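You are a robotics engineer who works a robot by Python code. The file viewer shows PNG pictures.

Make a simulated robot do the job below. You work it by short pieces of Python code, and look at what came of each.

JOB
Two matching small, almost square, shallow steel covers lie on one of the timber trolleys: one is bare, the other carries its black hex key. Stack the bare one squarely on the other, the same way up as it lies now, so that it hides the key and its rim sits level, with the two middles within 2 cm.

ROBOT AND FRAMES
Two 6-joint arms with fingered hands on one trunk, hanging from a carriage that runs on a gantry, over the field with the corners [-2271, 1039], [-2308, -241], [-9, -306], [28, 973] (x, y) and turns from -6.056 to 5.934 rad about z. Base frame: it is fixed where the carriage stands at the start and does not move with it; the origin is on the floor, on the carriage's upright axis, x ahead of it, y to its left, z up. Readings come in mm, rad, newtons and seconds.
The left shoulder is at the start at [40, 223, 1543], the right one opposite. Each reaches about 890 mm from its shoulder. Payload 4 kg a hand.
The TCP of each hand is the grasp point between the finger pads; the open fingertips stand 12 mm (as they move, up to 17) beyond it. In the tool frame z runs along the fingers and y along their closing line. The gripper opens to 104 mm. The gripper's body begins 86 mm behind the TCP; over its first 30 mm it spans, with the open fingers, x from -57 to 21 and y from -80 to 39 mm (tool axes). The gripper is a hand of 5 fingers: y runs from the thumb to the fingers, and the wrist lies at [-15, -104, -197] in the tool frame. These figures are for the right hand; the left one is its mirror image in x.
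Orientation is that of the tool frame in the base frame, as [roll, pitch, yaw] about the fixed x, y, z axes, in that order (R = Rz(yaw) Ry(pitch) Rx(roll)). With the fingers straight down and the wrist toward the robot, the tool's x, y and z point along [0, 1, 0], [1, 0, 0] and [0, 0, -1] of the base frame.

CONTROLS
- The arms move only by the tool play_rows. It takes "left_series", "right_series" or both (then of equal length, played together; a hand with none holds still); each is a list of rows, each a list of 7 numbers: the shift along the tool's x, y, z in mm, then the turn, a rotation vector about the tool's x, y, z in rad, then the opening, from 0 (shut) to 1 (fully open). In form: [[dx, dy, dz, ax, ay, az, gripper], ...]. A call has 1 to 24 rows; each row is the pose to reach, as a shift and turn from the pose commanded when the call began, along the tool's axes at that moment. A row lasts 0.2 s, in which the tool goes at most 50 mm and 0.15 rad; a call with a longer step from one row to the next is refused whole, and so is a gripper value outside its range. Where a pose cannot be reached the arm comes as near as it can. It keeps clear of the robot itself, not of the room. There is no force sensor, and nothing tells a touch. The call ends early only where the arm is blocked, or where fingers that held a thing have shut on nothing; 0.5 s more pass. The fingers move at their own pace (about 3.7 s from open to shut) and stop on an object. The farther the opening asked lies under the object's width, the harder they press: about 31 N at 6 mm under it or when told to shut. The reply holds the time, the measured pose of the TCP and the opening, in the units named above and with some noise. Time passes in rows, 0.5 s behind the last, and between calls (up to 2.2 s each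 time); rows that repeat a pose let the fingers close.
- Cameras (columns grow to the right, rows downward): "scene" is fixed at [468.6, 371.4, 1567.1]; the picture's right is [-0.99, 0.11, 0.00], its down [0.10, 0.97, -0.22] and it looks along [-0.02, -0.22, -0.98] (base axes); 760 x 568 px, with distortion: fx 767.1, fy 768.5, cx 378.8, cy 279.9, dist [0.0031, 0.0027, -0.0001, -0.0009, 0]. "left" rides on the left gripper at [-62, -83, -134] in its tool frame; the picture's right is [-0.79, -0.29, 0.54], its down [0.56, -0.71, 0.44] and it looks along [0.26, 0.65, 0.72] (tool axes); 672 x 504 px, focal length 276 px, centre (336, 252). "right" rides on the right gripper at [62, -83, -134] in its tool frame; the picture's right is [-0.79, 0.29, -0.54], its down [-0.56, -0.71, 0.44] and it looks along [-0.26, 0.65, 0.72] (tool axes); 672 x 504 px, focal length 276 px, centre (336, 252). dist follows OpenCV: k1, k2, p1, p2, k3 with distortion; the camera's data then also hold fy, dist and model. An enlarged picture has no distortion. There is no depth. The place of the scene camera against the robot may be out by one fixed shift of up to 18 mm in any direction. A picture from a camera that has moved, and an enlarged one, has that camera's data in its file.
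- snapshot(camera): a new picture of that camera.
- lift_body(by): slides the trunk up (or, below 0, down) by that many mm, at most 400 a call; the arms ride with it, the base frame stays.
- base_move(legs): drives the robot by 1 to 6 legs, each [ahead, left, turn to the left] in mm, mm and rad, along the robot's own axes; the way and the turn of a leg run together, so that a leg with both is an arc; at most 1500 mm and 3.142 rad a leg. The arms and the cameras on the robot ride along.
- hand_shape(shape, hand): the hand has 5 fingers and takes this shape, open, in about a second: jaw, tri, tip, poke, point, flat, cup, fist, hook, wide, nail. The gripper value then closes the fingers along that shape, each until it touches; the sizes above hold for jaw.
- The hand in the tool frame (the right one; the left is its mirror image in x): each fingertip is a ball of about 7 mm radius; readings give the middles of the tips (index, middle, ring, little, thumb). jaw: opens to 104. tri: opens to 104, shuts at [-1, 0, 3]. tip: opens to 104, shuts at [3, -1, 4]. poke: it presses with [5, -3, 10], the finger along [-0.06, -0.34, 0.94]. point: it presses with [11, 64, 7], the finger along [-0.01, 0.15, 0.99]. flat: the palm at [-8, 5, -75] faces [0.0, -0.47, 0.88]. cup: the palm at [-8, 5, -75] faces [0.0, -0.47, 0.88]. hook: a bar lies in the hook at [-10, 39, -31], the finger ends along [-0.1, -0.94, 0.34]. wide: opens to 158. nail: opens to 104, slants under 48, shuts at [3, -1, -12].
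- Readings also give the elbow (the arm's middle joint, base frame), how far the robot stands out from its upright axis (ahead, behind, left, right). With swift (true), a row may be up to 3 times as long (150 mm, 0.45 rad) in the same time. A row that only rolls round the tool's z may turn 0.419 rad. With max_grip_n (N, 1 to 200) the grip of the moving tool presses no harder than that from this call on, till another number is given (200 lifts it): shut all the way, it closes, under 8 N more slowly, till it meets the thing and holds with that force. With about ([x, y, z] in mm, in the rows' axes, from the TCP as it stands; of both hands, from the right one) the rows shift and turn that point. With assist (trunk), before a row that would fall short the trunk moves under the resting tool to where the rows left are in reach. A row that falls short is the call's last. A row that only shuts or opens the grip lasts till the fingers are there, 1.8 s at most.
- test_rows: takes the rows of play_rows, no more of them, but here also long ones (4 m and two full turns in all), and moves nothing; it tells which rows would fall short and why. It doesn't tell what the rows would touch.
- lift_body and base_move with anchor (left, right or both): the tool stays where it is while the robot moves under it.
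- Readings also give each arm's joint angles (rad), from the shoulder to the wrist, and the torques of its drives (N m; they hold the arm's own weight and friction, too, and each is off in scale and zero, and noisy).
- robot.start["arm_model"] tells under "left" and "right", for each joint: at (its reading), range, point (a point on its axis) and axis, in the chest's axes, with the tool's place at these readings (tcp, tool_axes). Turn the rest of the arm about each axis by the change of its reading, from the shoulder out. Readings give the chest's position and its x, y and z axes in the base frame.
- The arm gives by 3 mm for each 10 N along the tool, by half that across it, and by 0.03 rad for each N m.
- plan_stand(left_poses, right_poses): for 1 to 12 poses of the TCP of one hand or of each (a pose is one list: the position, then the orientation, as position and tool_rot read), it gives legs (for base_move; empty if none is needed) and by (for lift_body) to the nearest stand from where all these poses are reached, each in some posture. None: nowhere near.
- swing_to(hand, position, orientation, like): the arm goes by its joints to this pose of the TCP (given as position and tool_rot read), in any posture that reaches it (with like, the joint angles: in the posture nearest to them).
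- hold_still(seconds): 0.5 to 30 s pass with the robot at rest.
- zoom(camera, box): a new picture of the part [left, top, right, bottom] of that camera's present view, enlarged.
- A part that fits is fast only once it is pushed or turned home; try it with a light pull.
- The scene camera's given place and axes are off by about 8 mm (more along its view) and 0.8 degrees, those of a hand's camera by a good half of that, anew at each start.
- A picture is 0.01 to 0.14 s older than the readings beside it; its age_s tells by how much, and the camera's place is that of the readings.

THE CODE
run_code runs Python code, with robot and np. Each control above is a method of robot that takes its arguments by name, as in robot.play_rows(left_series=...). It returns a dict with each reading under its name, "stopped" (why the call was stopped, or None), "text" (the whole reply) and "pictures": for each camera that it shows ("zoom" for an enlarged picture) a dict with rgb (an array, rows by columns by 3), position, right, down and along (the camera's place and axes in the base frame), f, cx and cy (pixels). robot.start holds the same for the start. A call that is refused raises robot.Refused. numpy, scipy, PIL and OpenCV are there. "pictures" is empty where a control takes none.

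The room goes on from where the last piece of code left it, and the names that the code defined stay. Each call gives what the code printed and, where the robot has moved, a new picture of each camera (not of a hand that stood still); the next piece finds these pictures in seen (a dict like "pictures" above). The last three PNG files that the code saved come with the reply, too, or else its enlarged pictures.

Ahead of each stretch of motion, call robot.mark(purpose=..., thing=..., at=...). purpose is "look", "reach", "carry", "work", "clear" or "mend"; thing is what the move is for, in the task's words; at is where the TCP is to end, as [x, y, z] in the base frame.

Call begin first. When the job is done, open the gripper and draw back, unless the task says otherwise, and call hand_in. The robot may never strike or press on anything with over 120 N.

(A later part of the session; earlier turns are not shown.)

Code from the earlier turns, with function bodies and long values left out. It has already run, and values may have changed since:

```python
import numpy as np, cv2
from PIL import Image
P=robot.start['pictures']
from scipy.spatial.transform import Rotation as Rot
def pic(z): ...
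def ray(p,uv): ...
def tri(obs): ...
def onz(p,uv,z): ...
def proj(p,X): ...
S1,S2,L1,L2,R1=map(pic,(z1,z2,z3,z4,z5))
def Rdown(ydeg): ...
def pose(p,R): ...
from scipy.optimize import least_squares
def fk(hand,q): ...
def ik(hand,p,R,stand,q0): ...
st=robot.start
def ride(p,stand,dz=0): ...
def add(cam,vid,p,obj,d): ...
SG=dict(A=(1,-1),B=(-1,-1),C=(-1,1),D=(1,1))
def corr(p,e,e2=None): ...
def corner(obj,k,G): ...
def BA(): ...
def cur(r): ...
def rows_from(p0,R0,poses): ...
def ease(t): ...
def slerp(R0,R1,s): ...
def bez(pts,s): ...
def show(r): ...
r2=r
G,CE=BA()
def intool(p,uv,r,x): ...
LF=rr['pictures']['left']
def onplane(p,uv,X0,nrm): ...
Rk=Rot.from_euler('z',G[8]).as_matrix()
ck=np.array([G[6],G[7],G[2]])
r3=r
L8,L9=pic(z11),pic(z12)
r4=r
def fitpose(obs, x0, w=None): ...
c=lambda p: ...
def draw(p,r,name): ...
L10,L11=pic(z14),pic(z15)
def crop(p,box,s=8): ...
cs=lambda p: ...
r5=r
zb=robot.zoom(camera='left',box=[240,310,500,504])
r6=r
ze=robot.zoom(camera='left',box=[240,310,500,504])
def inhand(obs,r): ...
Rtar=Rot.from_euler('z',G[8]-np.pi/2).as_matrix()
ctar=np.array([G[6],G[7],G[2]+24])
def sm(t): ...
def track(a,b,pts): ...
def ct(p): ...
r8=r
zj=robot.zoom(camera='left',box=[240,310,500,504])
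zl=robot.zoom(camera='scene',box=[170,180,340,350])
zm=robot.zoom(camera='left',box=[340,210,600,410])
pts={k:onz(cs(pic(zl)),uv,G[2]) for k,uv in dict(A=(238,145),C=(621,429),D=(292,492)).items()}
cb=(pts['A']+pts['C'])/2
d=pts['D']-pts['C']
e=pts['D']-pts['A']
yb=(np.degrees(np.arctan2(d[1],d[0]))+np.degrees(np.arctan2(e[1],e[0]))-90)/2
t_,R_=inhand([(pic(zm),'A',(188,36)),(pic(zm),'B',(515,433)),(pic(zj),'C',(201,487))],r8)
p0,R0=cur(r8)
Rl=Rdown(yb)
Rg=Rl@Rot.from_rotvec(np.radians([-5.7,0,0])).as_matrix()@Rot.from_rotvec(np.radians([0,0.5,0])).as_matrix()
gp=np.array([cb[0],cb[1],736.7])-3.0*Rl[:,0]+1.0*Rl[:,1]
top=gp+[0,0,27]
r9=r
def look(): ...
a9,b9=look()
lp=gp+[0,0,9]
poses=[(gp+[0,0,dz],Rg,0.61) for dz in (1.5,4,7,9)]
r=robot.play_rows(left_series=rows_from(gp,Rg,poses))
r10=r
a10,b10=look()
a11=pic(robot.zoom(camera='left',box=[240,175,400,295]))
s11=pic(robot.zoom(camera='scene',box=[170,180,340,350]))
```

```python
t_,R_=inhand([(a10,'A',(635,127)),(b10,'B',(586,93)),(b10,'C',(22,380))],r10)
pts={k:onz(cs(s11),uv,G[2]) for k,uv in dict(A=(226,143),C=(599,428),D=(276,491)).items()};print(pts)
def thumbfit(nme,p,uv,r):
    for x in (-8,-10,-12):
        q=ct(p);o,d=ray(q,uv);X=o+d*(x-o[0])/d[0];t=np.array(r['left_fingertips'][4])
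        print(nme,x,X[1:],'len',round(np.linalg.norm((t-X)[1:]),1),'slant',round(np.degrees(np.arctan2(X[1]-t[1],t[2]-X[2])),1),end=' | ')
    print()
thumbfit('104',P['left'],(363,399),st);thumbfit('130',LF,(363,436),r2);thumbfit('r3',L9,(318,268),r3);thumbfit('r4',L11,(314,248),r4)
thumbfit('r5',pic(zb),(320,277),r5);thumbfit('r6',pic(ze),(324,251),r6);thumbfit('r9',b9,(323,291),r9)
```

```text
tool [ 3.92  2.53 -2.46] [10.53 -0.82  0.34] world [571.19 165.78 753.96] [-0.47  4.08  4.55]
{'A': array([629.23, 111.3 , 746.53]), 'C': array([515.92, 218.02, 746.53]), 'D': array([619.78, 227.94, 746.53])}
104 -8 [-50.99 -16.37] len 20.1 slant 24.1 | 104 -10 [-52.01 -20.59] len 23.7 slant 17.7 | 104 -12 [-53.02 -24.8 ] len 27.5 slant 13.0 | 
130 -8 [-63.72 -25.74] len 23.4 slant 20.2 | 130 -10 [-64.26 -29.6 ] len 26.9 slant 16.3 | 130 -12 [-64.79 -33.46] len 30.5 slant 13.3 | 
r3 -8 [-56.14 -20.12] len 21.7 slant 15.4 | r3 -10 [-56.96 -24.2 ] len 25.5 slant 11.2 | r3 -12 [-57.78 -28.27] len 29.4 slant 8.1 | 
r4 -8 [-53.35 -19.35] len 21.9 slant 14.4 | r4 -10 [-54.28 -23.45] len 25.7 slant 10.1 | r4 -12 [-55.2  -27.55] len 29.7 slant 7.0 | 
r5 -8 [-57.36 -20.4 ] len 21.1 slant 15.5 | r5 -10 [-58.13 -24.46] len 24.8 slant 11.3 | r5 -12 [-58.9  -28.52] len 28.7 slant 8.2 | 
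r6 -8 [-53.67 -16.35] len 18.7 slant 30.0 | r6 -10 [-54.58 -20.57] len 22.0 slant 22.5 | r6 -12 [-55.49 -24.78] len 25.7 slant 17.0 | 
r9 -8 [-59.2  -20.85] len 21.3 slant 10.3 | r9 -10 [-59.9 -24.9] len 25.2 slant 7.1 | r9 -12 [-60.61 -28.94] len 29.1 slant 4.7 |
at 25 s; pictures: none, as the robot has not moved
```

```python
Rl=Rdown(4.6)
def tilt(Rl,a,b): return Rl@Rot.from_rotvec(np.radians([-a,0,0])).as_matrix()@Rot.from_rotvec(np.radians([0,b,0])).as_matrix()
Rn=tilt(Rl,2.5,5)
pn=np.array([570,163,754.])
poses=[(lp+(pn-lp)*ease(i/5),slerp(Rg,Rn,ease(i/5)),0.84) for i in range(1,6)]
robot.mark(purpose='mend',thing='bare steel cover',at=[570,163,736])
r=robot.play_rows(left_series=rows_from(lp,Rg,poses));show(r)
r12=r;cmd=(pn,Rn)
a12=pic(robot.zoom(camera='left',box=[260,175,420,295]))
b12=pic(robot.zoom(camera='left',box=[260,310,520,504]))
s12=pic(robot.zoom(camera='scene',box=[170,180,340,350]))
```

```text
stopped None
clock 26.3
left_position [570.6, 163.2, 754.1]
left_tool_rot [3.091, -0.082, 1.654]
left_width 131.6
left_fingertips [[-13.5, 71.3, -5.5], [10.4, 73.2, -5.1], [32.4, 71.9, -8.4], [57.1, 67.4, -27.1], [0.2, -71.9, -3.8]]
left_joint angles [-0.012, -0.009, 0.0, 1.367, -0.593, -0.885, 0.866]
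left_joint torques [8.87, 0.5, -0.63, 6.29, -1.29, 0.5, 0.01]
left_elbow [168.9, 263.4, 1009.4]
chest position [0.5, 111.5, 1353.3]
at 26 s; pictures: scene, left, 074_zoom.png, 075_zoom.png, 076_zoom.png
```

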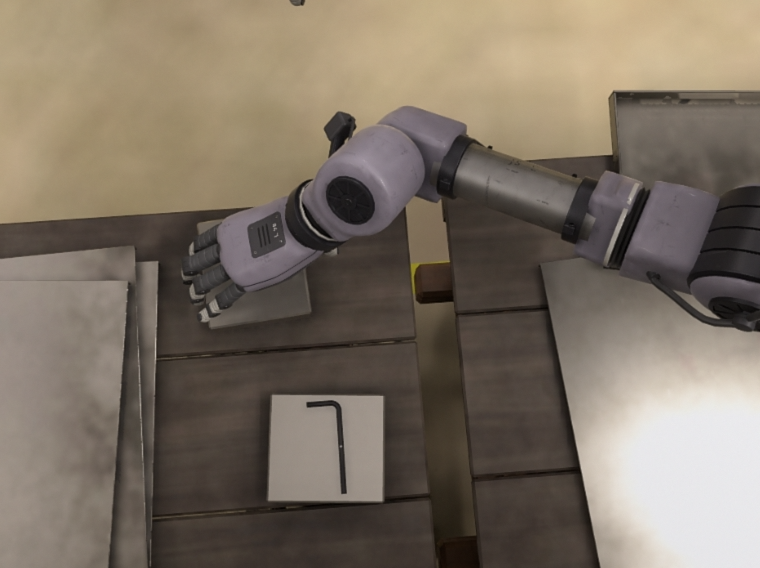

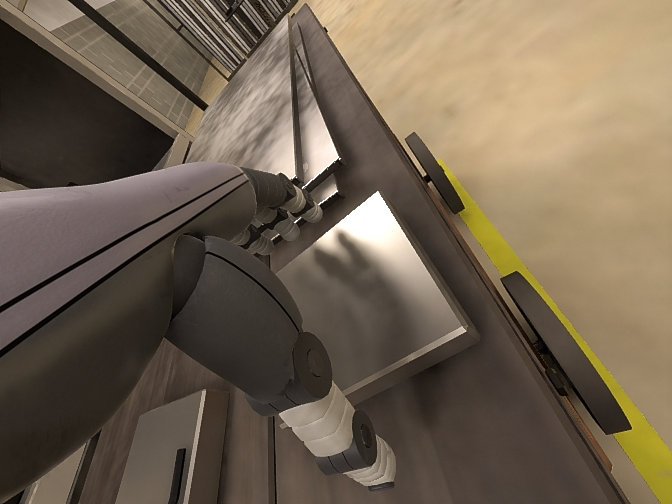

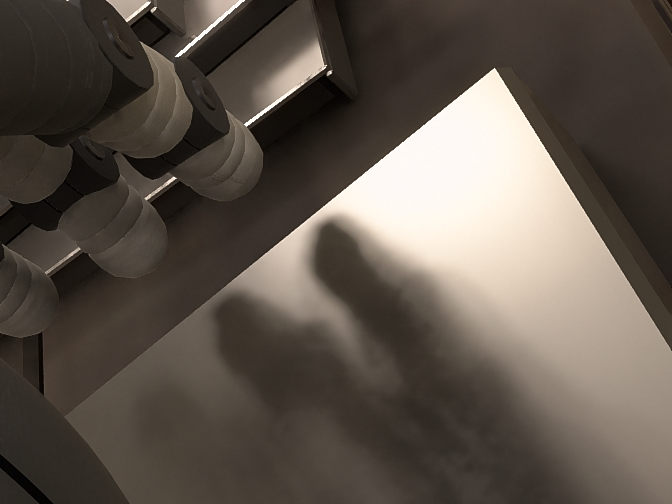

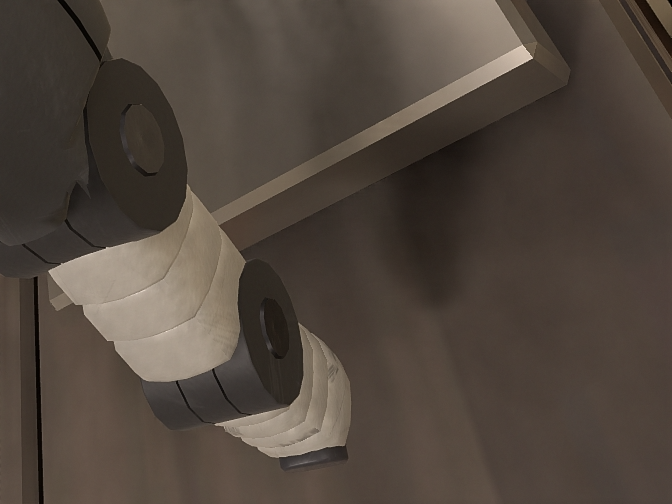

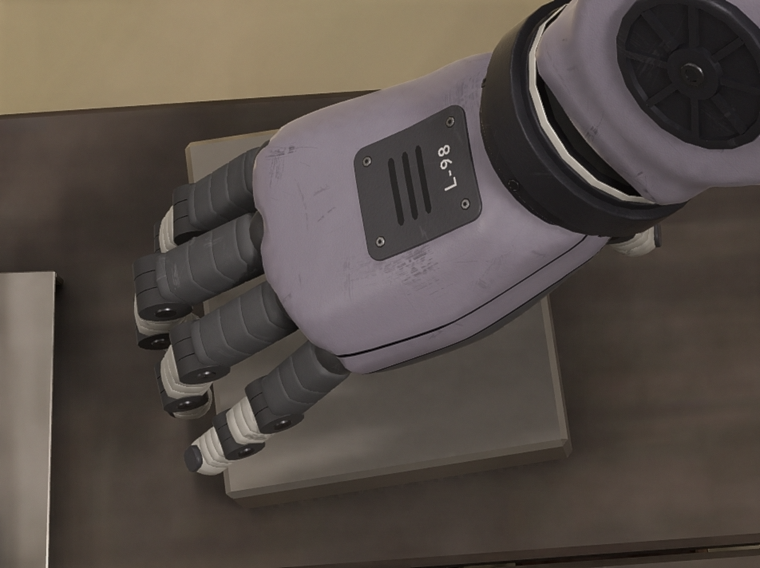

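```python
pts={k:onz(cs(s12),uv,G[2]) for k,uv in dict(A=(190,143),C=(562,439),D=(230,491)).items()}
cb=(pts['A']+pts['C'])/2; d=pts['D']-pts['C']; e=pts['D']-pts['A']
yb=(np.degrees(np.arctan2(d[1],d[0]))+np.degrees(np.arctan2(e[1],e[0]))-90)/2
print(cb,yb)
t_,R_=inhand([(a12,'A',(495,68)),(b12,'B',(523,44)),(b12,'C',(50,301))],r12)
p0,R0=cur(r12); assert np.linalg.norm(p0+R0@t_-cb)<3.5
Rl=Rdown(yb);Rg=tilt(Rl,2.8,5)
gp=np.array([cb[0],cb[1],735.3])-2.0*Rl[:,0]-0.5*Rl[:,1]
print('tip depths',G[2]-(np.array(r9['left_fingertips'])@Rg.T+gp)[:,2])
n=6
poses=[(bez([pn,gp+[0,0,20],gp+[0,0,18],gp],ease(i/n)),slerp(Rn,Rg,ease(i/n)),0.84 if i<4 else 0.79) for i in range(1,n+1)]+[(gp,Rg,0.615)]*5
robot.mark(purpose='mend',thing='bare steel cover',at=[float(v) for v in gp])
r=robot.play_rows(left_series=rows_from(pn,Rn,poses),max_grip_n=19);show(r)
r13=r;cmd=(gp,Rg)
a13,b13=look()
s13=pic(robot.zoom(camera='scene',box=[170,180,340,350]))
```

```text
[584.46 165.25 746.53] 3.2695121367064672
tool [ 1.12 14.91  8.29] [ 2.72 -4.78  1.08] world [585.71 166.2  746.69] [-0.05 -0.13  3.56]
tip depths [ 11.81   9.19   6.72 -13.07  14.43]
stopped None
clock 30.2
left_position [584.1, 163.4, 737.1]
left_tool_rot [3.096, -0.082, 1.625]
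left_width 106.4
left_fingertips [[-10.9, 57.7, 2.0], [9.7, 57.1, 2.8], [30.6, 57.0, 0.5], [53.7, 45.6, -13.6], [-0.9, -65.5, -1.1]]
left_joint angles [0.033, 0.016, 0.0, 1.257, -0.581, -0.813, 0.874]
left_joint torques [7.46, 1.05, -0.62, 5.39, -0.86, 0.34, 0.01]
left_elbow [185.5, 264.7, 1010.0]
chest position [0.8, 111.7, 1353.2]
at 30 s; pictures: scene, left, 079_zoom.png, 080_zoom.png, 081_zoom.png
```

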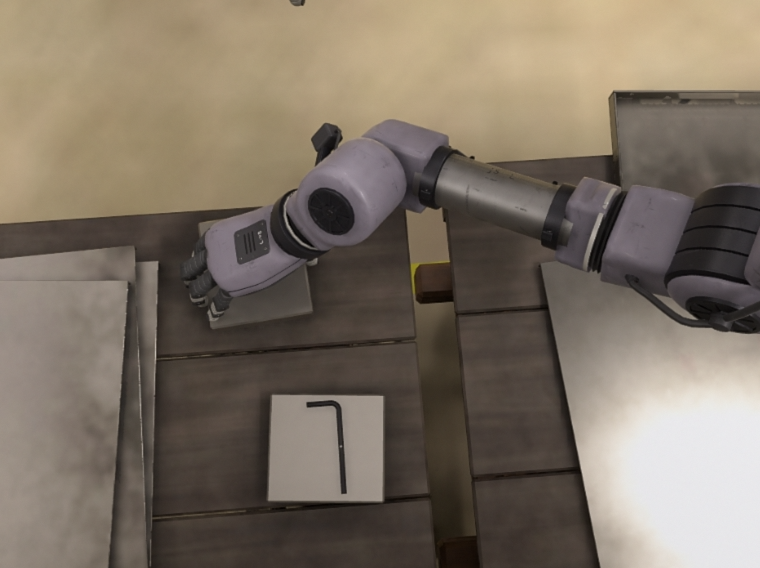

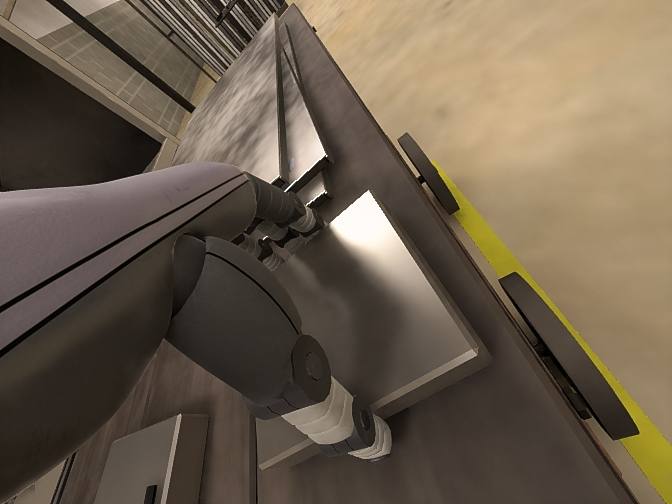

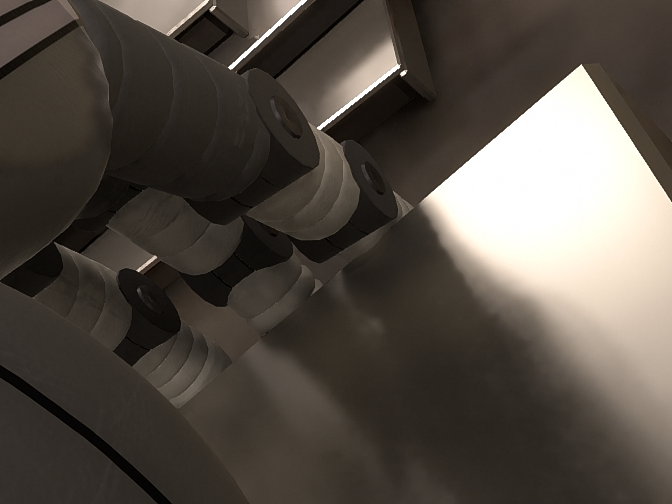

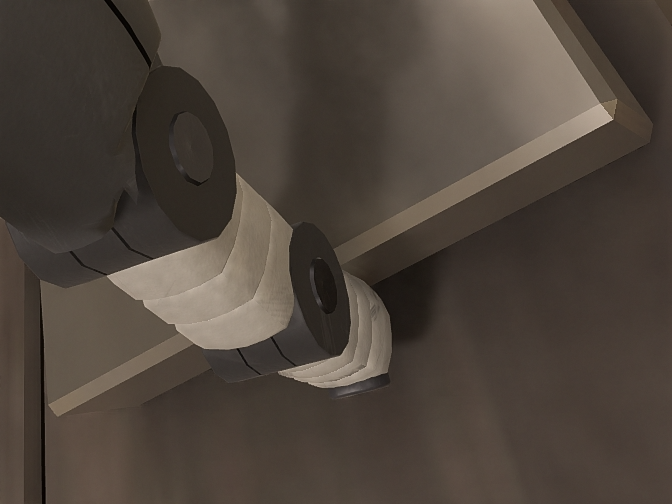

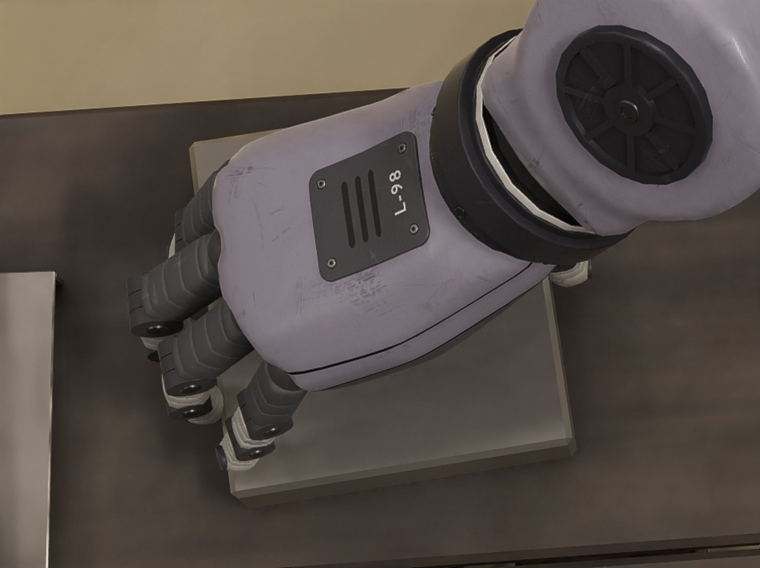

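```python
inhand([(a13,'A',(583,65)),(b13,'B',(602,102)),(b13,'C',(49,404))],r13)
lp=gp+[0,0,11]
poses=[(gp+[0,0,dz],Rg,0.615) for dz in (1.5,4,7,9.5,11)]
robot.mark(purpose='carry',thing='bare steel cover',at=[520,363,762])
r=robot.play_rows(left_series=rows_from(gp,Rg,poses));show(r)
r14=r;cmd=(lp,Rg)
a14,b14=look()
A=track(a13,a14,[(583,65)]);BC=track(b13,b14,[(602,102),(49,404)]);print(A,BC)
tc,Rc=inhand([(a14,'A',A[0]),(b14,'B',BC[0]),(b14,'C',BC[1])],r14)
```

```text
tool [ 3.35 -0.23 -9.06] [ 2.23 -4.4  -0.69] world [583.31 165.96 746.38] [ 0.28 -0.4   3.68]
stopped None
clock 31.6
left_position [581.6, 162.6, 746.7]
left_tool_rot [3.093, -0.081, 1.627]
left_width 107.1
left_fingertips [[-10.7, 58.0, 3.1], [9.7, 57.1, 2.8], [30.6, 57.0, 0.5], [53.7, 45.6, -13.6], [-0.2, -63.9, 0.8]]
left_joint angles [0.023, 0.012, 0.0, 1.307, -0.569, -0.846, 0.85]
left_joint torques [10.72, 1.47, -0.66, 8.06, -1.61, 0.78, 0.01]
left_elbow [185.0, 265.8, 1010.6]
chest position [0.2, 111.6, 1353.3]
[[585.7   69.45]] [[602.48 105.6 ]
 [ 47.63 407.39]]
tool [ 3.47 -0.74 -8.92] [ 2.73 -4.48 -0.63] world [580.28 165.27 755.82] [ 0.14 -0.07  3.74]
at 32 s; pictures: scene, left, 084_zoom.png, 085_zoom.png
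```

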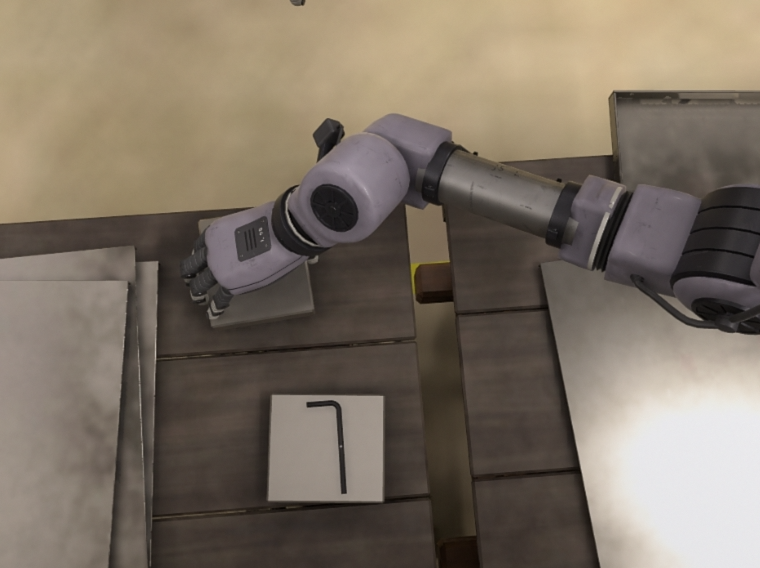

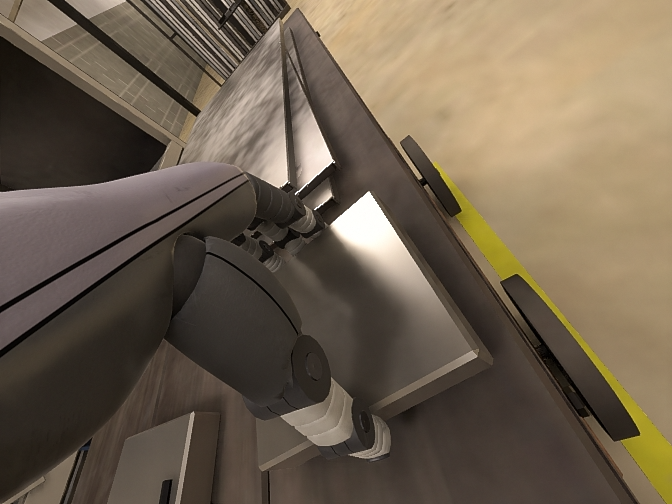

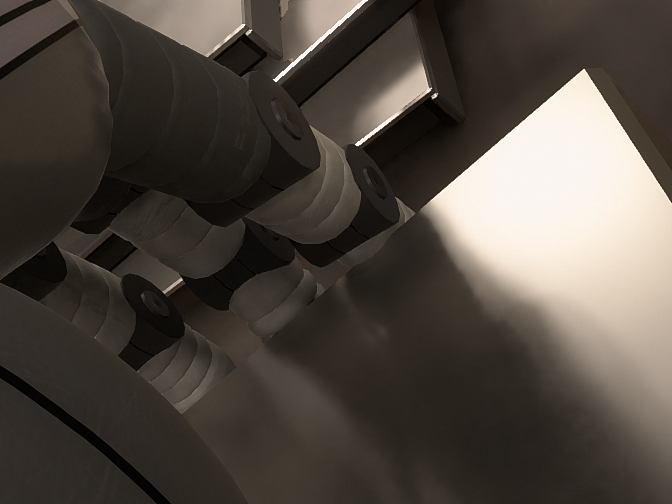

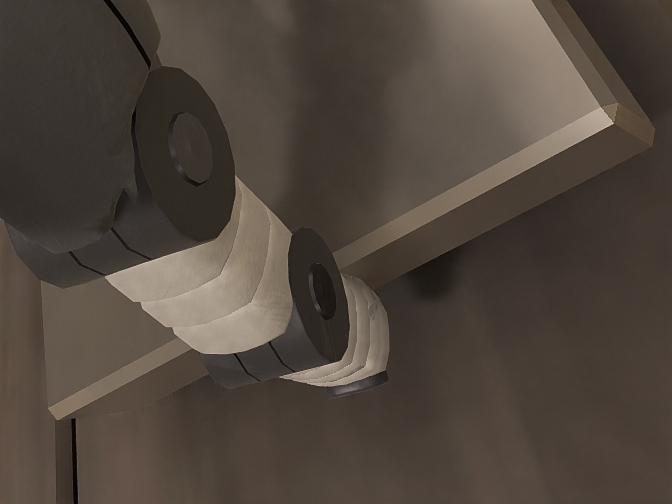

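```python
Rp=Rtar@Rc.T; pp=ctar-Rp@tc
mid=np.array([543,210,G[2]+9.0])-Rp@tc
n=18
poses=[(lp+(mid-lp)*sm(i/n),slerp(Rg,Rp,sm(i/n)),0.615) for i in range(1,n+1)]
rows=rows_from(lp,Rg,poses)
t=robot.test_rows(left_series=rows+rows_from(lp,Rg,[(mid+[0,0,40],Rp,.615),(pp+[0,0,20],Rp,.615),(pp,Rp,.615)]))['text'];print(t)
assert t.startswith('every row')
robot.mark(purpose='carry',thing='bare steel cover',at=[float(v) for v in pp])
r=robot.play_rows(left_series=rows);show(r)
r15=r;cmd=(mid,Rp)
a15,b15=look()
s15=pic(robot.zoom(camera='scene',box=[210,230,380,400]))
```

```text
every row is in reach
left fingertips at the last pose, as now bent (base frame): [[502.0, 306.0, 760.0], [522.0, 305.0, 762.0], [543.0, 302.0, 766.0], [565.0, 311.0, 781.0], [528.0, 426.0, 758.0]]
stopped None
clock 35.7
left_position [539.0, 210.0, 746.0]
left_tool_rot [3.093, -0.081, -0.124]
left_width 103.3
left_fingertips [[-10.7, 56.2, 2.9], [10.7, 55.8, 4.6], [31.4, 55.7, 0.6], [53.7, 45.6, -13.6], [-0.2, -65.1, -0.8]]
left_joint angles [0.01, 0.476, 0.0, 1.398, 1.164, -1.183, -1.449]
left_joint torques [10.64, 9.66, -0.68, 6.69, 0.21, 0.34, 0.09]
left_elbow [259.6, 401.2, 1048.7]
chest position [0.3, 111.5, 1353.3]
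at 36 s; pictures: scene, left, 089_zoom.png, 090_zoom.png, 091_zoom.png
```

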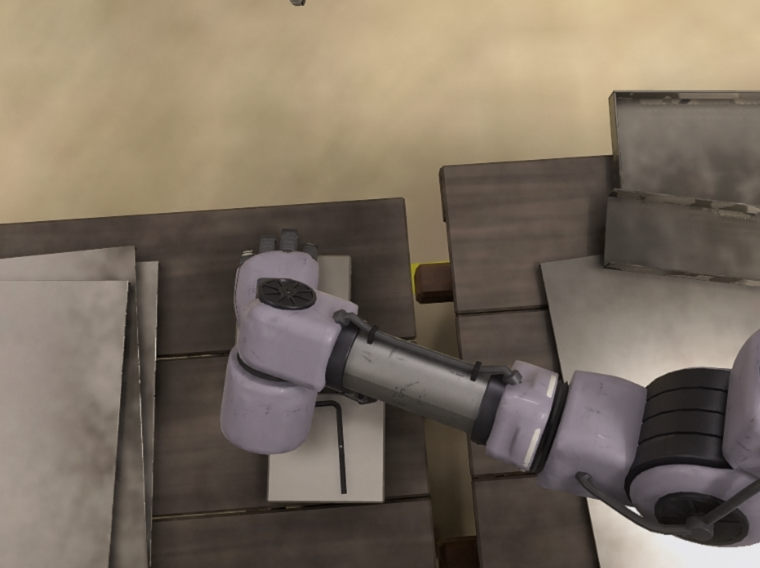

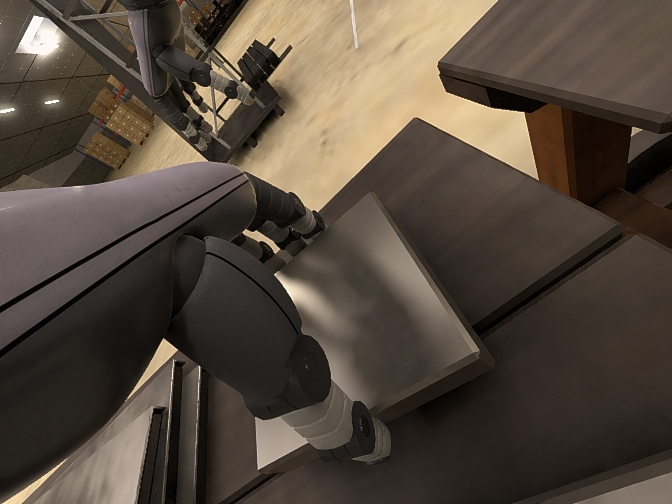

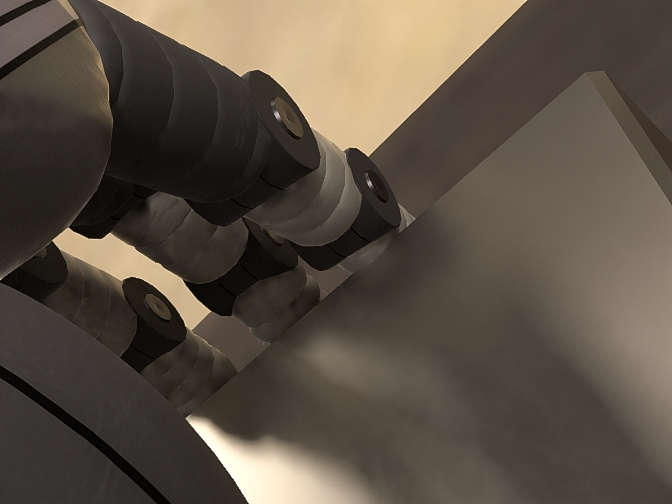

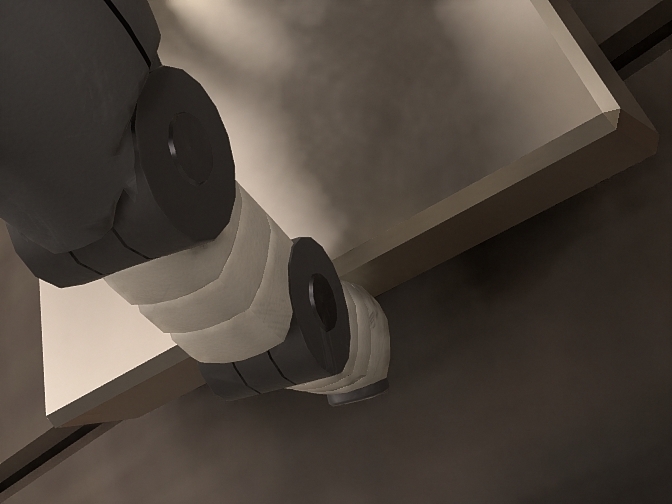

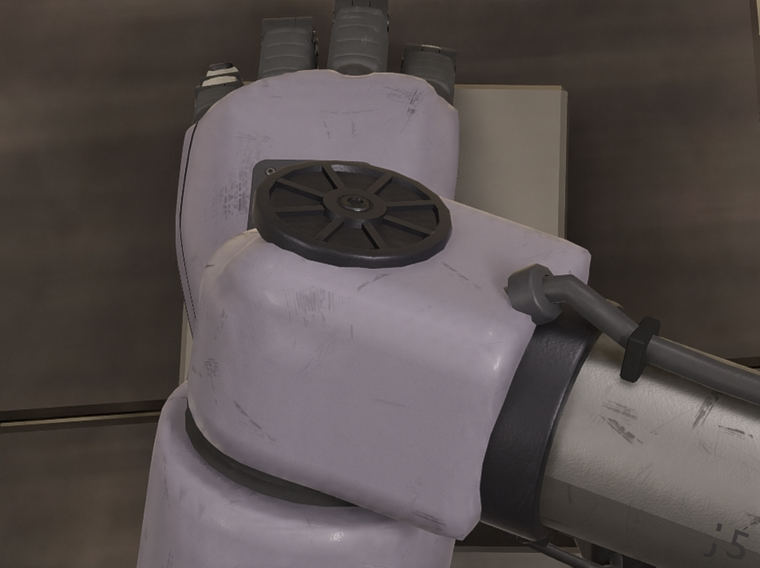

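```python
tc,Rc=inhand([(a15,'A',(587,72)),(b15,'B',(603,113)),(b15,'C',(46,415))],r15)
p0,R0=cur(r15)
def held(k,tc,Rc,p0,R0): return p0+R0@(tc+Rc@np.array([SG[k][0]*G[1]/2,SG[k][1]*G[0]/2,0]))
XA=held('A',tc,Rc,p0,R0);print('A by hand cam',XA,'by scene',onz(cs(s15),(561,91),XA[2]))
tp=(np.array(r15['left_fingertips'])-tc)@Rc;print('tips in cover frame',tp)
```

```text
tool [ 3.58 -1.93 -9.4 ] [ 3.44 -5.28 -0.49] world [542.09 212.02 755.55] [ -0.64   0.64 -96.72]
A by hand cam [478.31 166.21 755.61] by scene [480.14 167.62 755.61]
tips in cover frame [[ 58.69 -13.75 -10.08]
 [ 58.51   7.72  -9.83]
 [ 58.29  27.97  -3.95]
 [ 47.48  48.98  11.62]
 [-62.55  -2.27 -12.65]]
at 36 s; pictures: none, as the robot has not moved
```

```python
pc,Rcmd=cmd
Rw=R0@Rc; cw=p0+R0@tc+np.array([1.5,1.2,0])
Rnew=Rtar@Rw.T@Rcmd
def goal(ctop): return pc+(ctop-cw)-(Rnew@tc-Rcmd@tc)
hp=goal(ctar+[0,0,12])
n=16
poses=[(bez([pc,pc+[0,0,42],pc+[0,0,48],hp+[0,0,18],hp+[0,0,10],hp],sm(i/n)),slerp(Rcmd,Rnew,sm(i/n)),0.615) for i in range(1,n+1)]
for p,_,_ in poses:
    d=p-pc;print(d)
    assert d[1]<15 or d[2]>25
robot.mark(purpose='carry',thing='bare steel cover',at=[float(v) for v in hp-[0,0,12]])
r=robot.play_rows(left_series=rows_from(pc,Rcmd,poses));show(r)
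r16=r;cmd=(hp,Rnew)
a16,b16=look()
s16=pic(robot.zoom(camera='scene',box=[240,365,410,535]))
```

```text
[-0.    0.    1.92]
[-0.01  0.07  7.33]
[-0.11  0.77 15.21]
[-0.55  3.91 24.11]
[-1.81 12.85 32.41]
[-4.08 28.91 38.12]
[-7.12 50.46 41.21]
[-10.59  75.07  42.24]
[-14.06  99.68  41.67]
[-17.1  121.23  39.86]
[-19.37 137.29  37.1 ]
[-20.63 146.23  33.87]
[-21.07 149.37  31.  ]
[-21.17 150.07  28.81]
[-21.18 150.14  27.44]
[-21.18 150.14  26.98]
stopped None
clock 39.4
left_position [519.3, 359.0, 772.9]
left_tool_rot [3.083, -0.091, -0.119]
left_width 104.2
left_fingertips [[-11.5, 57.1, 3.2], [10.7, 55.8, 4.6], [31.4, 55.7, 0.6], [53.7, 45.6, -13.6], [-0.2, -65.1, -0.8]]
left_joint angles [-0.278, 0.874, 0.0, 1.436, 1.677, -1.025, -1.641]
left_joint torques [5.9, 15.31, -0.67, 4.02, 0.31, 0.11, 0.06]
left_elbow [259.5, 525.4, 1130.7]
chest position [0.3, 111.5, 1353.3]
at 39 s; pictures: scene, left, 094_zoom.png, 095_zoom.png, 096_zoom.png
```

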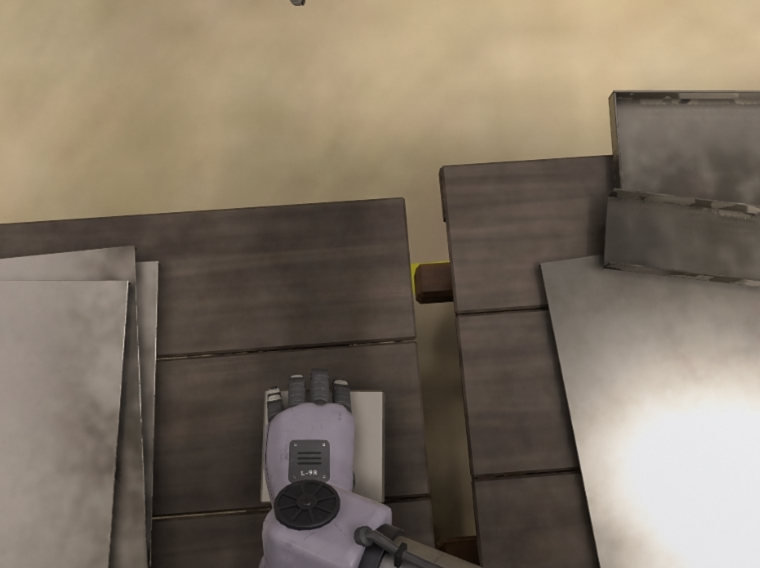

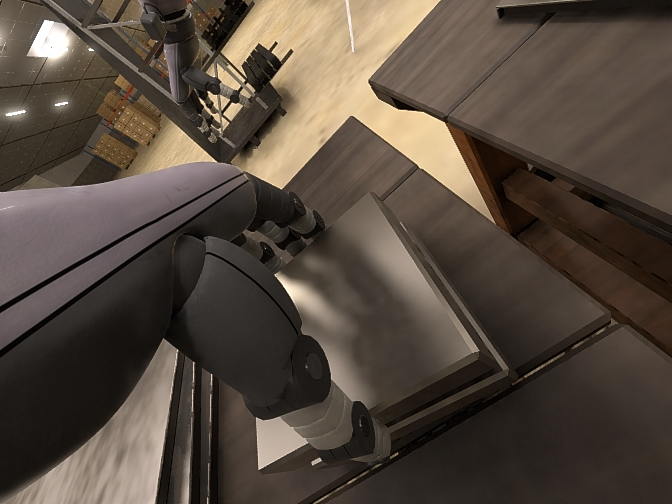

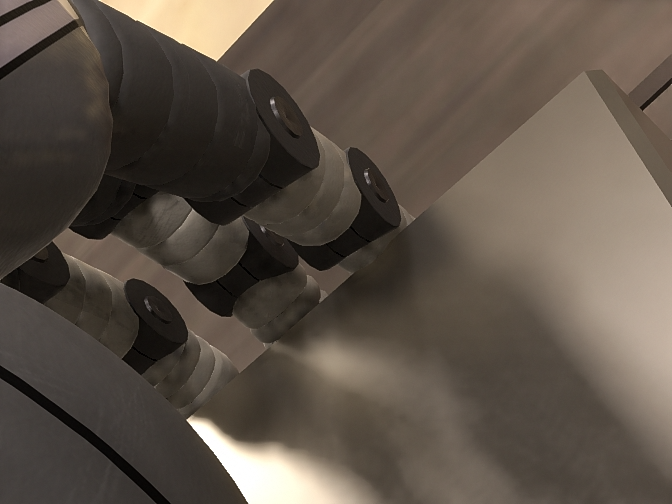

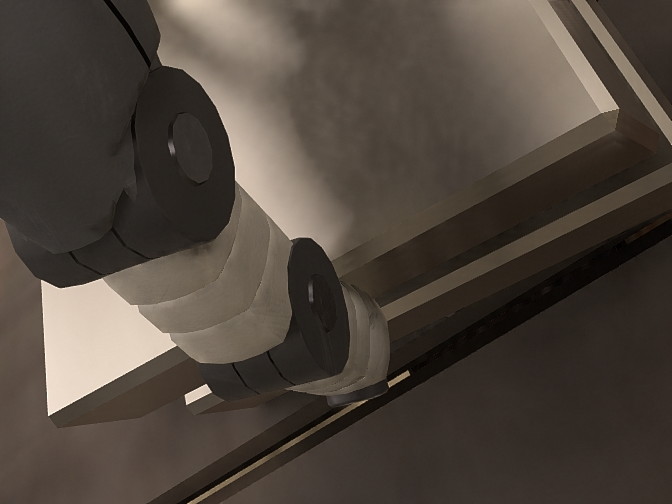

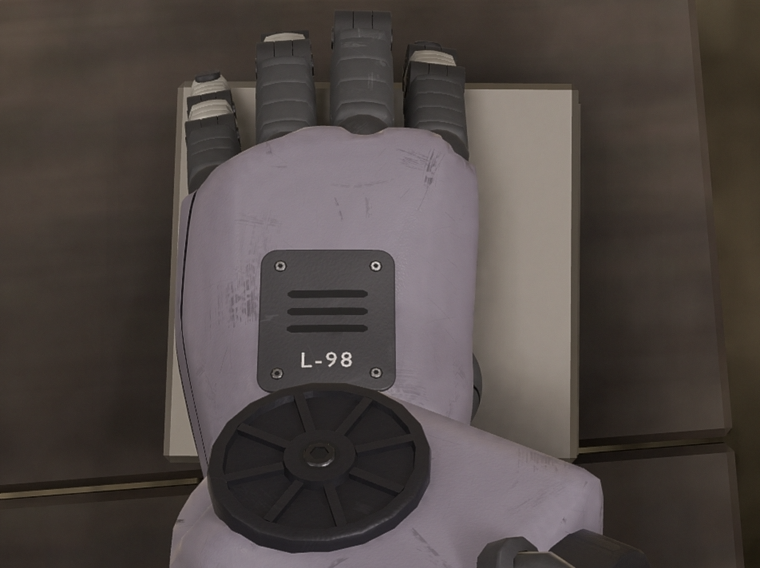

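```python
from scipy.ndimage import map_coordinates, gaussian_filter
def edge(p,a,b,w=3.5,n=25):
    g=gaussian_filter(p['rgb'].astype(float).mean(2),0.7)
    a=np.array(a,float);b=np.array(b,float);t=(b-a)/np.linalg.norm(b-a);nr=np.array([-t[1],t[0]]);ss=np.arange(-w,w+.01,.1);out=[]
    for u in np.linspace(0,1,n):
        c0=a+(b-a)*u
        pr=np.mean([map_coordinates(g,[(c0+k*t)[1]+ss*nr[1],(c0+k*t)[0]+ss*nr[0]],order=3) for k in (-1,0,1)],0)
        out.append(c0+ss[np.argmax(np.abs(np.gradient(pr)))]*nr)
    return np.array(out)
def inlow(p,uv,z): return Rk.T@(onz(cs(p),uv,z)-ck)
tc,Rc=inhand([(a16,'A',(585,71)),(b16,'B',(602,113)),(b16,'C',(48,416))],r16)
p0,R0=cur(r16); zt=(p0+R0@tc)[2]
for nme,p,z,segs in [('lower',S2,G[2],[((480,102),(565,103)),((574,110),(573,200)),((572,380),(572,448)),((490,454),(565,455)),((203,105),(200,180)),((193,380),(190,445)),((195,452),(225,452))]),
                     ('upper',s16,zt,[((480,89),(565,90)),((572,98),(571,200)),((570,380),(569,450)),((545,458),(565,459)),((184,92),(181,180)),((172,380),(169,450)),((174,457),(192,457))])]:
    print(nme,[np.median([inlow(p,uv,z)[:2] for uv in edge(p,a,b)],0) for a,b in segs])
c16=pic(robot.zoom(camera='left',box=[430,315,542,399]))
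d16=pic(robot.zoom(camera='left',box=[245,410,357,494]))
e16=pic(robot.zoom(camera='left',box=[350,180,462,264]))
for i,p in enumerate((c16,d16,e16)): Image.fromarray(np.clip(p['rgb'].astype(float)*2,0,255).astype(np.uint8)).save(f'v{i}.png')
```

```text
tool [ 3.64 -2.08 -9.4 ] [ 3.49 -5.78 -0.54] world [522.37 361.27 782.46] [ -0.58   0.12 -96.44]
lower [array([-41.74, -53.04]), array([-57.83, -36.93]), array([-57.91,  40.89]), array([-44.53,  52.82]), array([ 58.12, -39.71]), array([58.14, 41.43]), array([51.77, 52.9 ])]
upper [array([-42.  , -54.58]), array([-56.69, -37.03]), array([-56.83,  39.38]), array([-52.71,  51.27]), array([ 58.44, -39.77]), array([59.21, 40.37]), array([55.1 , 51.63])]
at 39 s; pictures: v0.png, v1.png, v2.png
```

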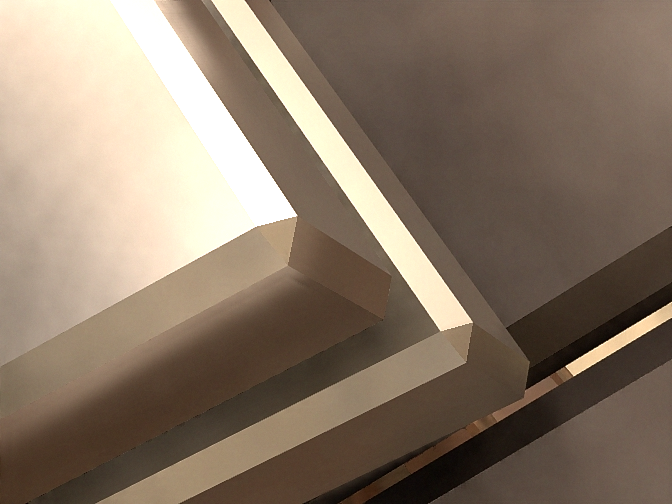

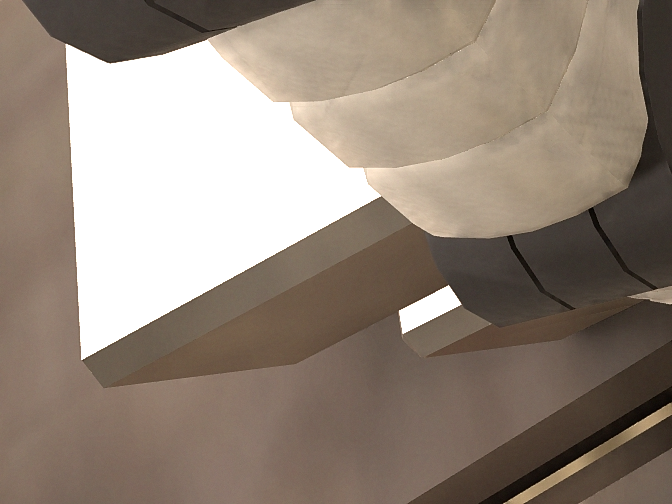

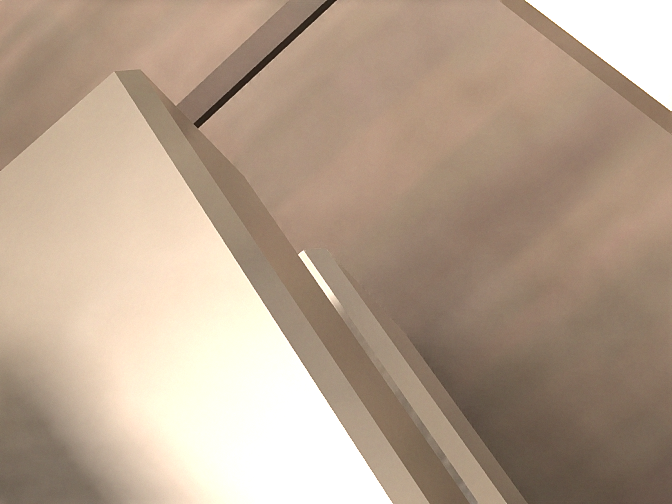

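```python
tu,Ru=inhand([(e16,'A',(115,72)),(c16,'B',(256,228)),(d16,'C',(82,360))],r16)
tl,Rlo=inhand([(e16,'A',(297,253)),(c16,'B',(441,332)),(d16,'C',(403,333))],r16)
print('offset in lower frame',Rk.T@Rtar@Rlo.T@(tu-tl),'rot',np.degrees(Rk.T@Rtar@Rot.from_matrix(Rlo.T@Ru).as_rotvec()))
# wall height and chamfer from the near wall of the upper cover
for p,uv in [(c16,(288,265)),(c16,(384,318)),(d16,(103,387)),(d16,(299,362))]:
    o,d=ray(ct(p),uv);o=Ru.T@(o-tu);d=Ru.T@d;print(o+d*(-55-o[0])/d[0])
```

```text
tool [ 3.74 -2.1  -9.34] [ 3.47 -5.86 -0.52] world [522.48 361.28 782.4 ] [ -0.66   0.1  -96.47]
tool [-1.19 -4.3  27.1 ] [-11.65  10.63  -1.63] world [520.91 361.53 745.6 ] [ 15.98 -15.08 -97.67]
offset in lower frame [11.31 -9.61 33.71] rot [15.26 16.38 -0.84]
[-55.   -58.11  -1.59]
[-55.   -58.18 -22.17]
[-55.    57.39  -1.44]
[-55.    57.19 -22.62]
at 39 s; pictures: none, as the robot has not moved
```

```python
obs=[(ct(e16),'A',(297,253)),(ct(c16),'B',(441,332)),(ct(d16),'C',(403,333))]
v,res=fitpose(obs,np.r_[tu+Ru@[0,0,-36],Rot.from_matrix(Ru).as_rotvec()])
tl,Rlo=v[:3],Rot.from_rotvec(v[3:]).as_matrix()
print('free',p0+R0@tl,Rot.from_matrix(R0@Rlo).as_euler('xyz',degrees=True),'offset',Rk.T@Rtar@Rlo.T@(tu-tl),'rot',np.degrees(Rk.T@Rtar@Rot.from_matrix(Rlo.T@Ru).as_rotvec()))
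def f(v):
    R=R0.T@Rot.from_euler('z',v[3]).as_matrix()
    return np.concatenate([proj(p,v[:3]+R@np.array([SG[k][0]*G[1]/2,SG[k][1]*G[0]/2,0]))-uv for p,k,uv in obs])
s=least_squares(f,np.r_[tl,G[8]-np.pi/2]);print('level',p0+R0@s.x[:3],np.degrees(s.x[3]),s.fun,'offset',Rk.T@R0@(tu-s.x[:3]))
```

```text
free [521.71 362.03 745.51] [  1.66  -1.91 -96.3 ] offset [ 1.92 -1.89 36.8 ] rot [ 2.01  2.32 -0.18]
level [521.39 362.46 745.78] -96.41347416215282 [ 4.61 -0.73 -2.66 -1.53 -0.25  2.6 ] offset [ 1.22 -1.04 36.62]
at 39 s; pictures: none, as the robot has not moved
```

```python
pc,Rcmd=cmd
dR=Rot.from_matrix(Rtar@(R0@Ru).T).as_rotvec(); dR[2]=0; dR*=0.7
Rnew=Rot.from_rotvec(dR).as_matrix()@Rcmd
dxy=Rk@np.array([-1.05,1.4,0])-(Rnew@tu-Rcmd@tu)
poses=[(pc+dxy*a+[0,0,-dz],slerp(Rcmd,Rnew,a),0.615) for a,dz in [(.4,1.5),(.85,4.5),(1,8),(1,11),(1,13),(1,14.3)]]
robot.mark(purpose='carry',thing='bare steel cover',at=[float(v) for v in poses[-1][0]])
r=robot.play_rows(left_series=rows_from(pc,Rcmd,poses));show(r)
r17=r;cmd=poses[-1][:2]
s17=pic(robot.zoom(camera='scene',box=[240,365,410,535]))
c17=pic(robot.zoom(camera='left',box=[430,315,542,399]))
d17=pic(robot.zoom(camera='left',box=[245,410,357,494]))
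e17=pic(robot.zoom(camera='left',box=[350,180,462,264]))
br_=lambda p,k=2:np.clip(p['rgb'].astype(float)*k,0,255).astype(np.uint8)
Image.fromarray(np.hstack([br_(c17),br_(d17),br_(e17)])).save('v0.png');Image.fromarray(s17['rgb']).save('v1.png')
```

```text
stopped None
clock 41.1
left_position [520.0, 359.7, 766.3]
left_tool_rot [3.079, -0.101, -0.117]
left_width 104.4
left_fingertips [[-11.5, 57.1, 3.2], [10.7, 55.8, 4.6], [31.4, 55.7, 0.6], [53.7, 45.6, -13.6], [-0.2, -65.1, -0.8]]
left_joint angles [-0.267, 0.855, 0.0, 1.405, 1.677, -1.028, -1.677]
left_joint torques [1.57, 12.01, -0.64, 1.0, -0.76, 0.71, -0.19]
left_elbow [260.9, 521.0, 1128.4]
chest position [0.8, 112.0, 1353.4]
at 41 s; pictures: scene, left, v1.png
```

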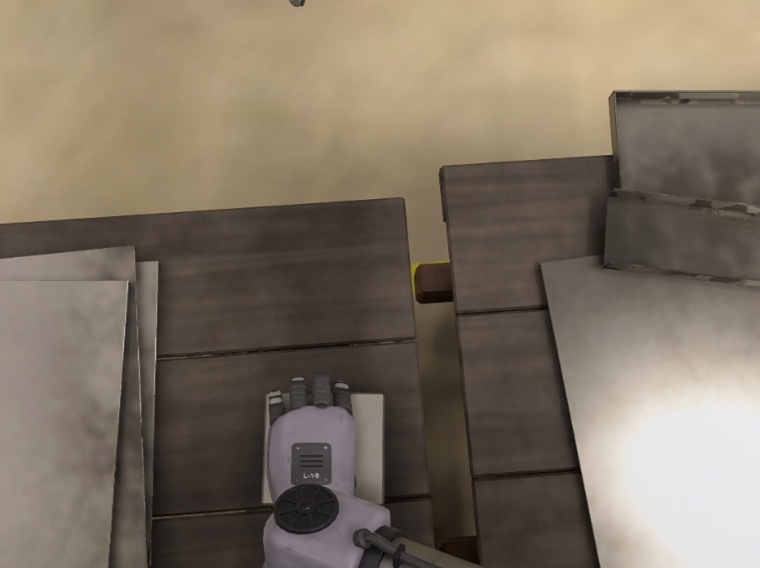

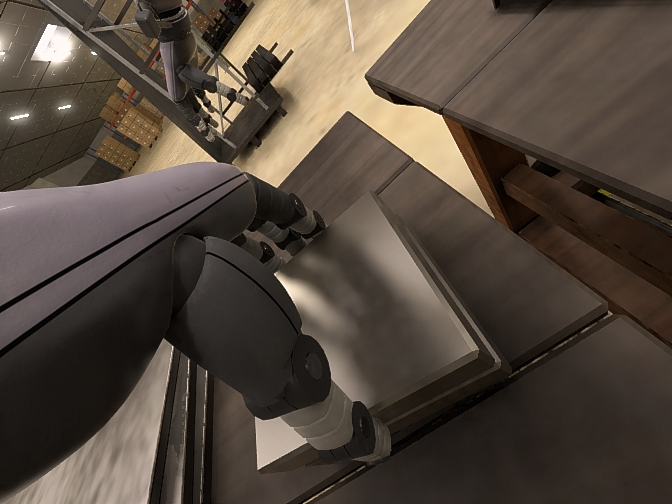

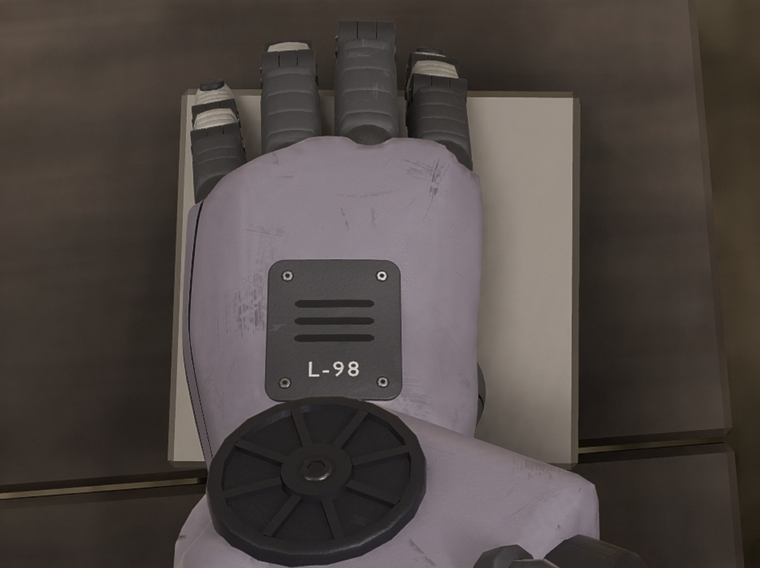

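```python
Image.fromarray(br_(c17)).save('w0.png');Image.fromarray(br_(d17)).save('w1.png')
f17=pic(robot.zoom(camera='left',box=[370,340,520,452]))
Image.fromarray(br_(f17,3)).save('w2.png')
print(cmd[0])
A=track(e16,e17,[(115,72)])[0];B=track(c16,c17,[(256,228)])[0];C=track(d16,d17,[(82,360)])[0];print(A,B,C)
tu,Ru=inhand([(e17,'A',A),(c17,'B',B),(d17,'C',C)],r17)
```

```text
[518.12 360.81 759.08]
[110.38  65.71] [252.61 219.24] [ 76.42 359.12]
tool [  3.65  -1.92 -10.12] [ 3.52 -5.94 -0.61] world [522.91 361.93 776.6 ] [ -0.17  -0.08 -96.28]
at 41 s; pictures: w0.png, w1.png, w2.png
```

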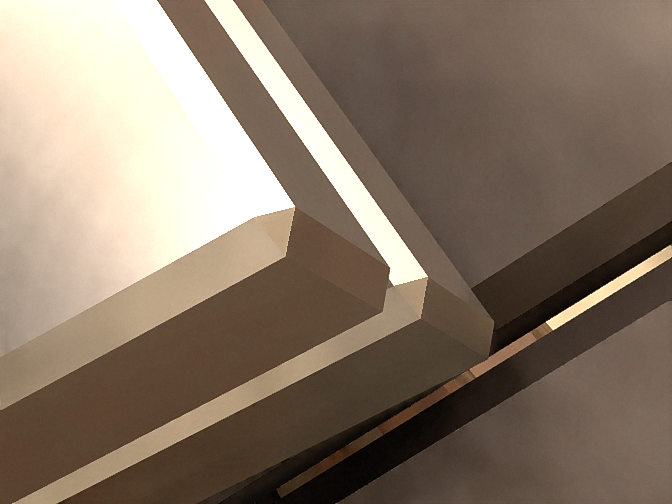

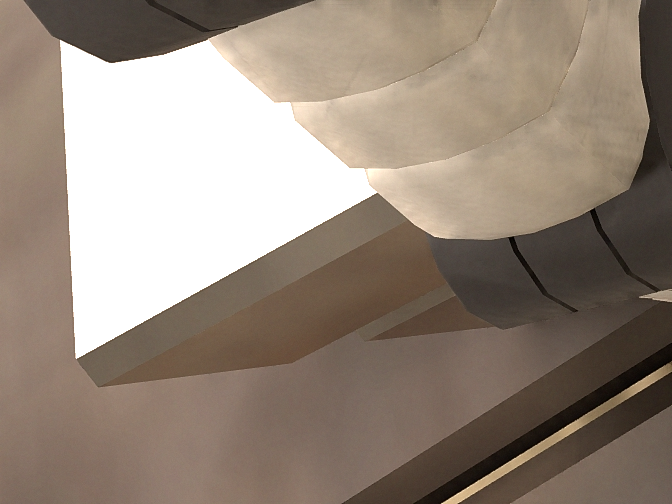

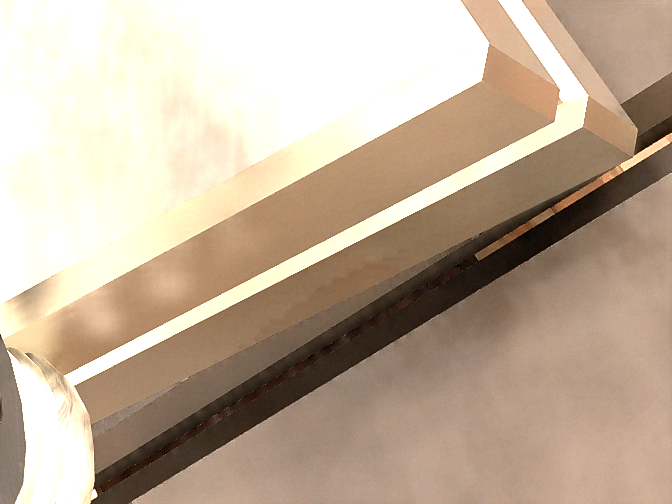

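```python
g17=pic(robot.zoom(camera='left',box=[530,260,670,365]))
h17=pic(robot.zoom(camera='left',box=[310,95,450,200]))
s18=pic(robot.zoom(camera='scene',box=[310,185,530,360]))
Image.fromarray(br_(g17)).save('x0.png');Image.fromarray(br_(h17,1.5)).save('x1.png');Image.fromarray(br_(s18,1.7)).save('x2.png')
```

```text
at 41 s; pictures: x0.png, x1.png, x2.png
```

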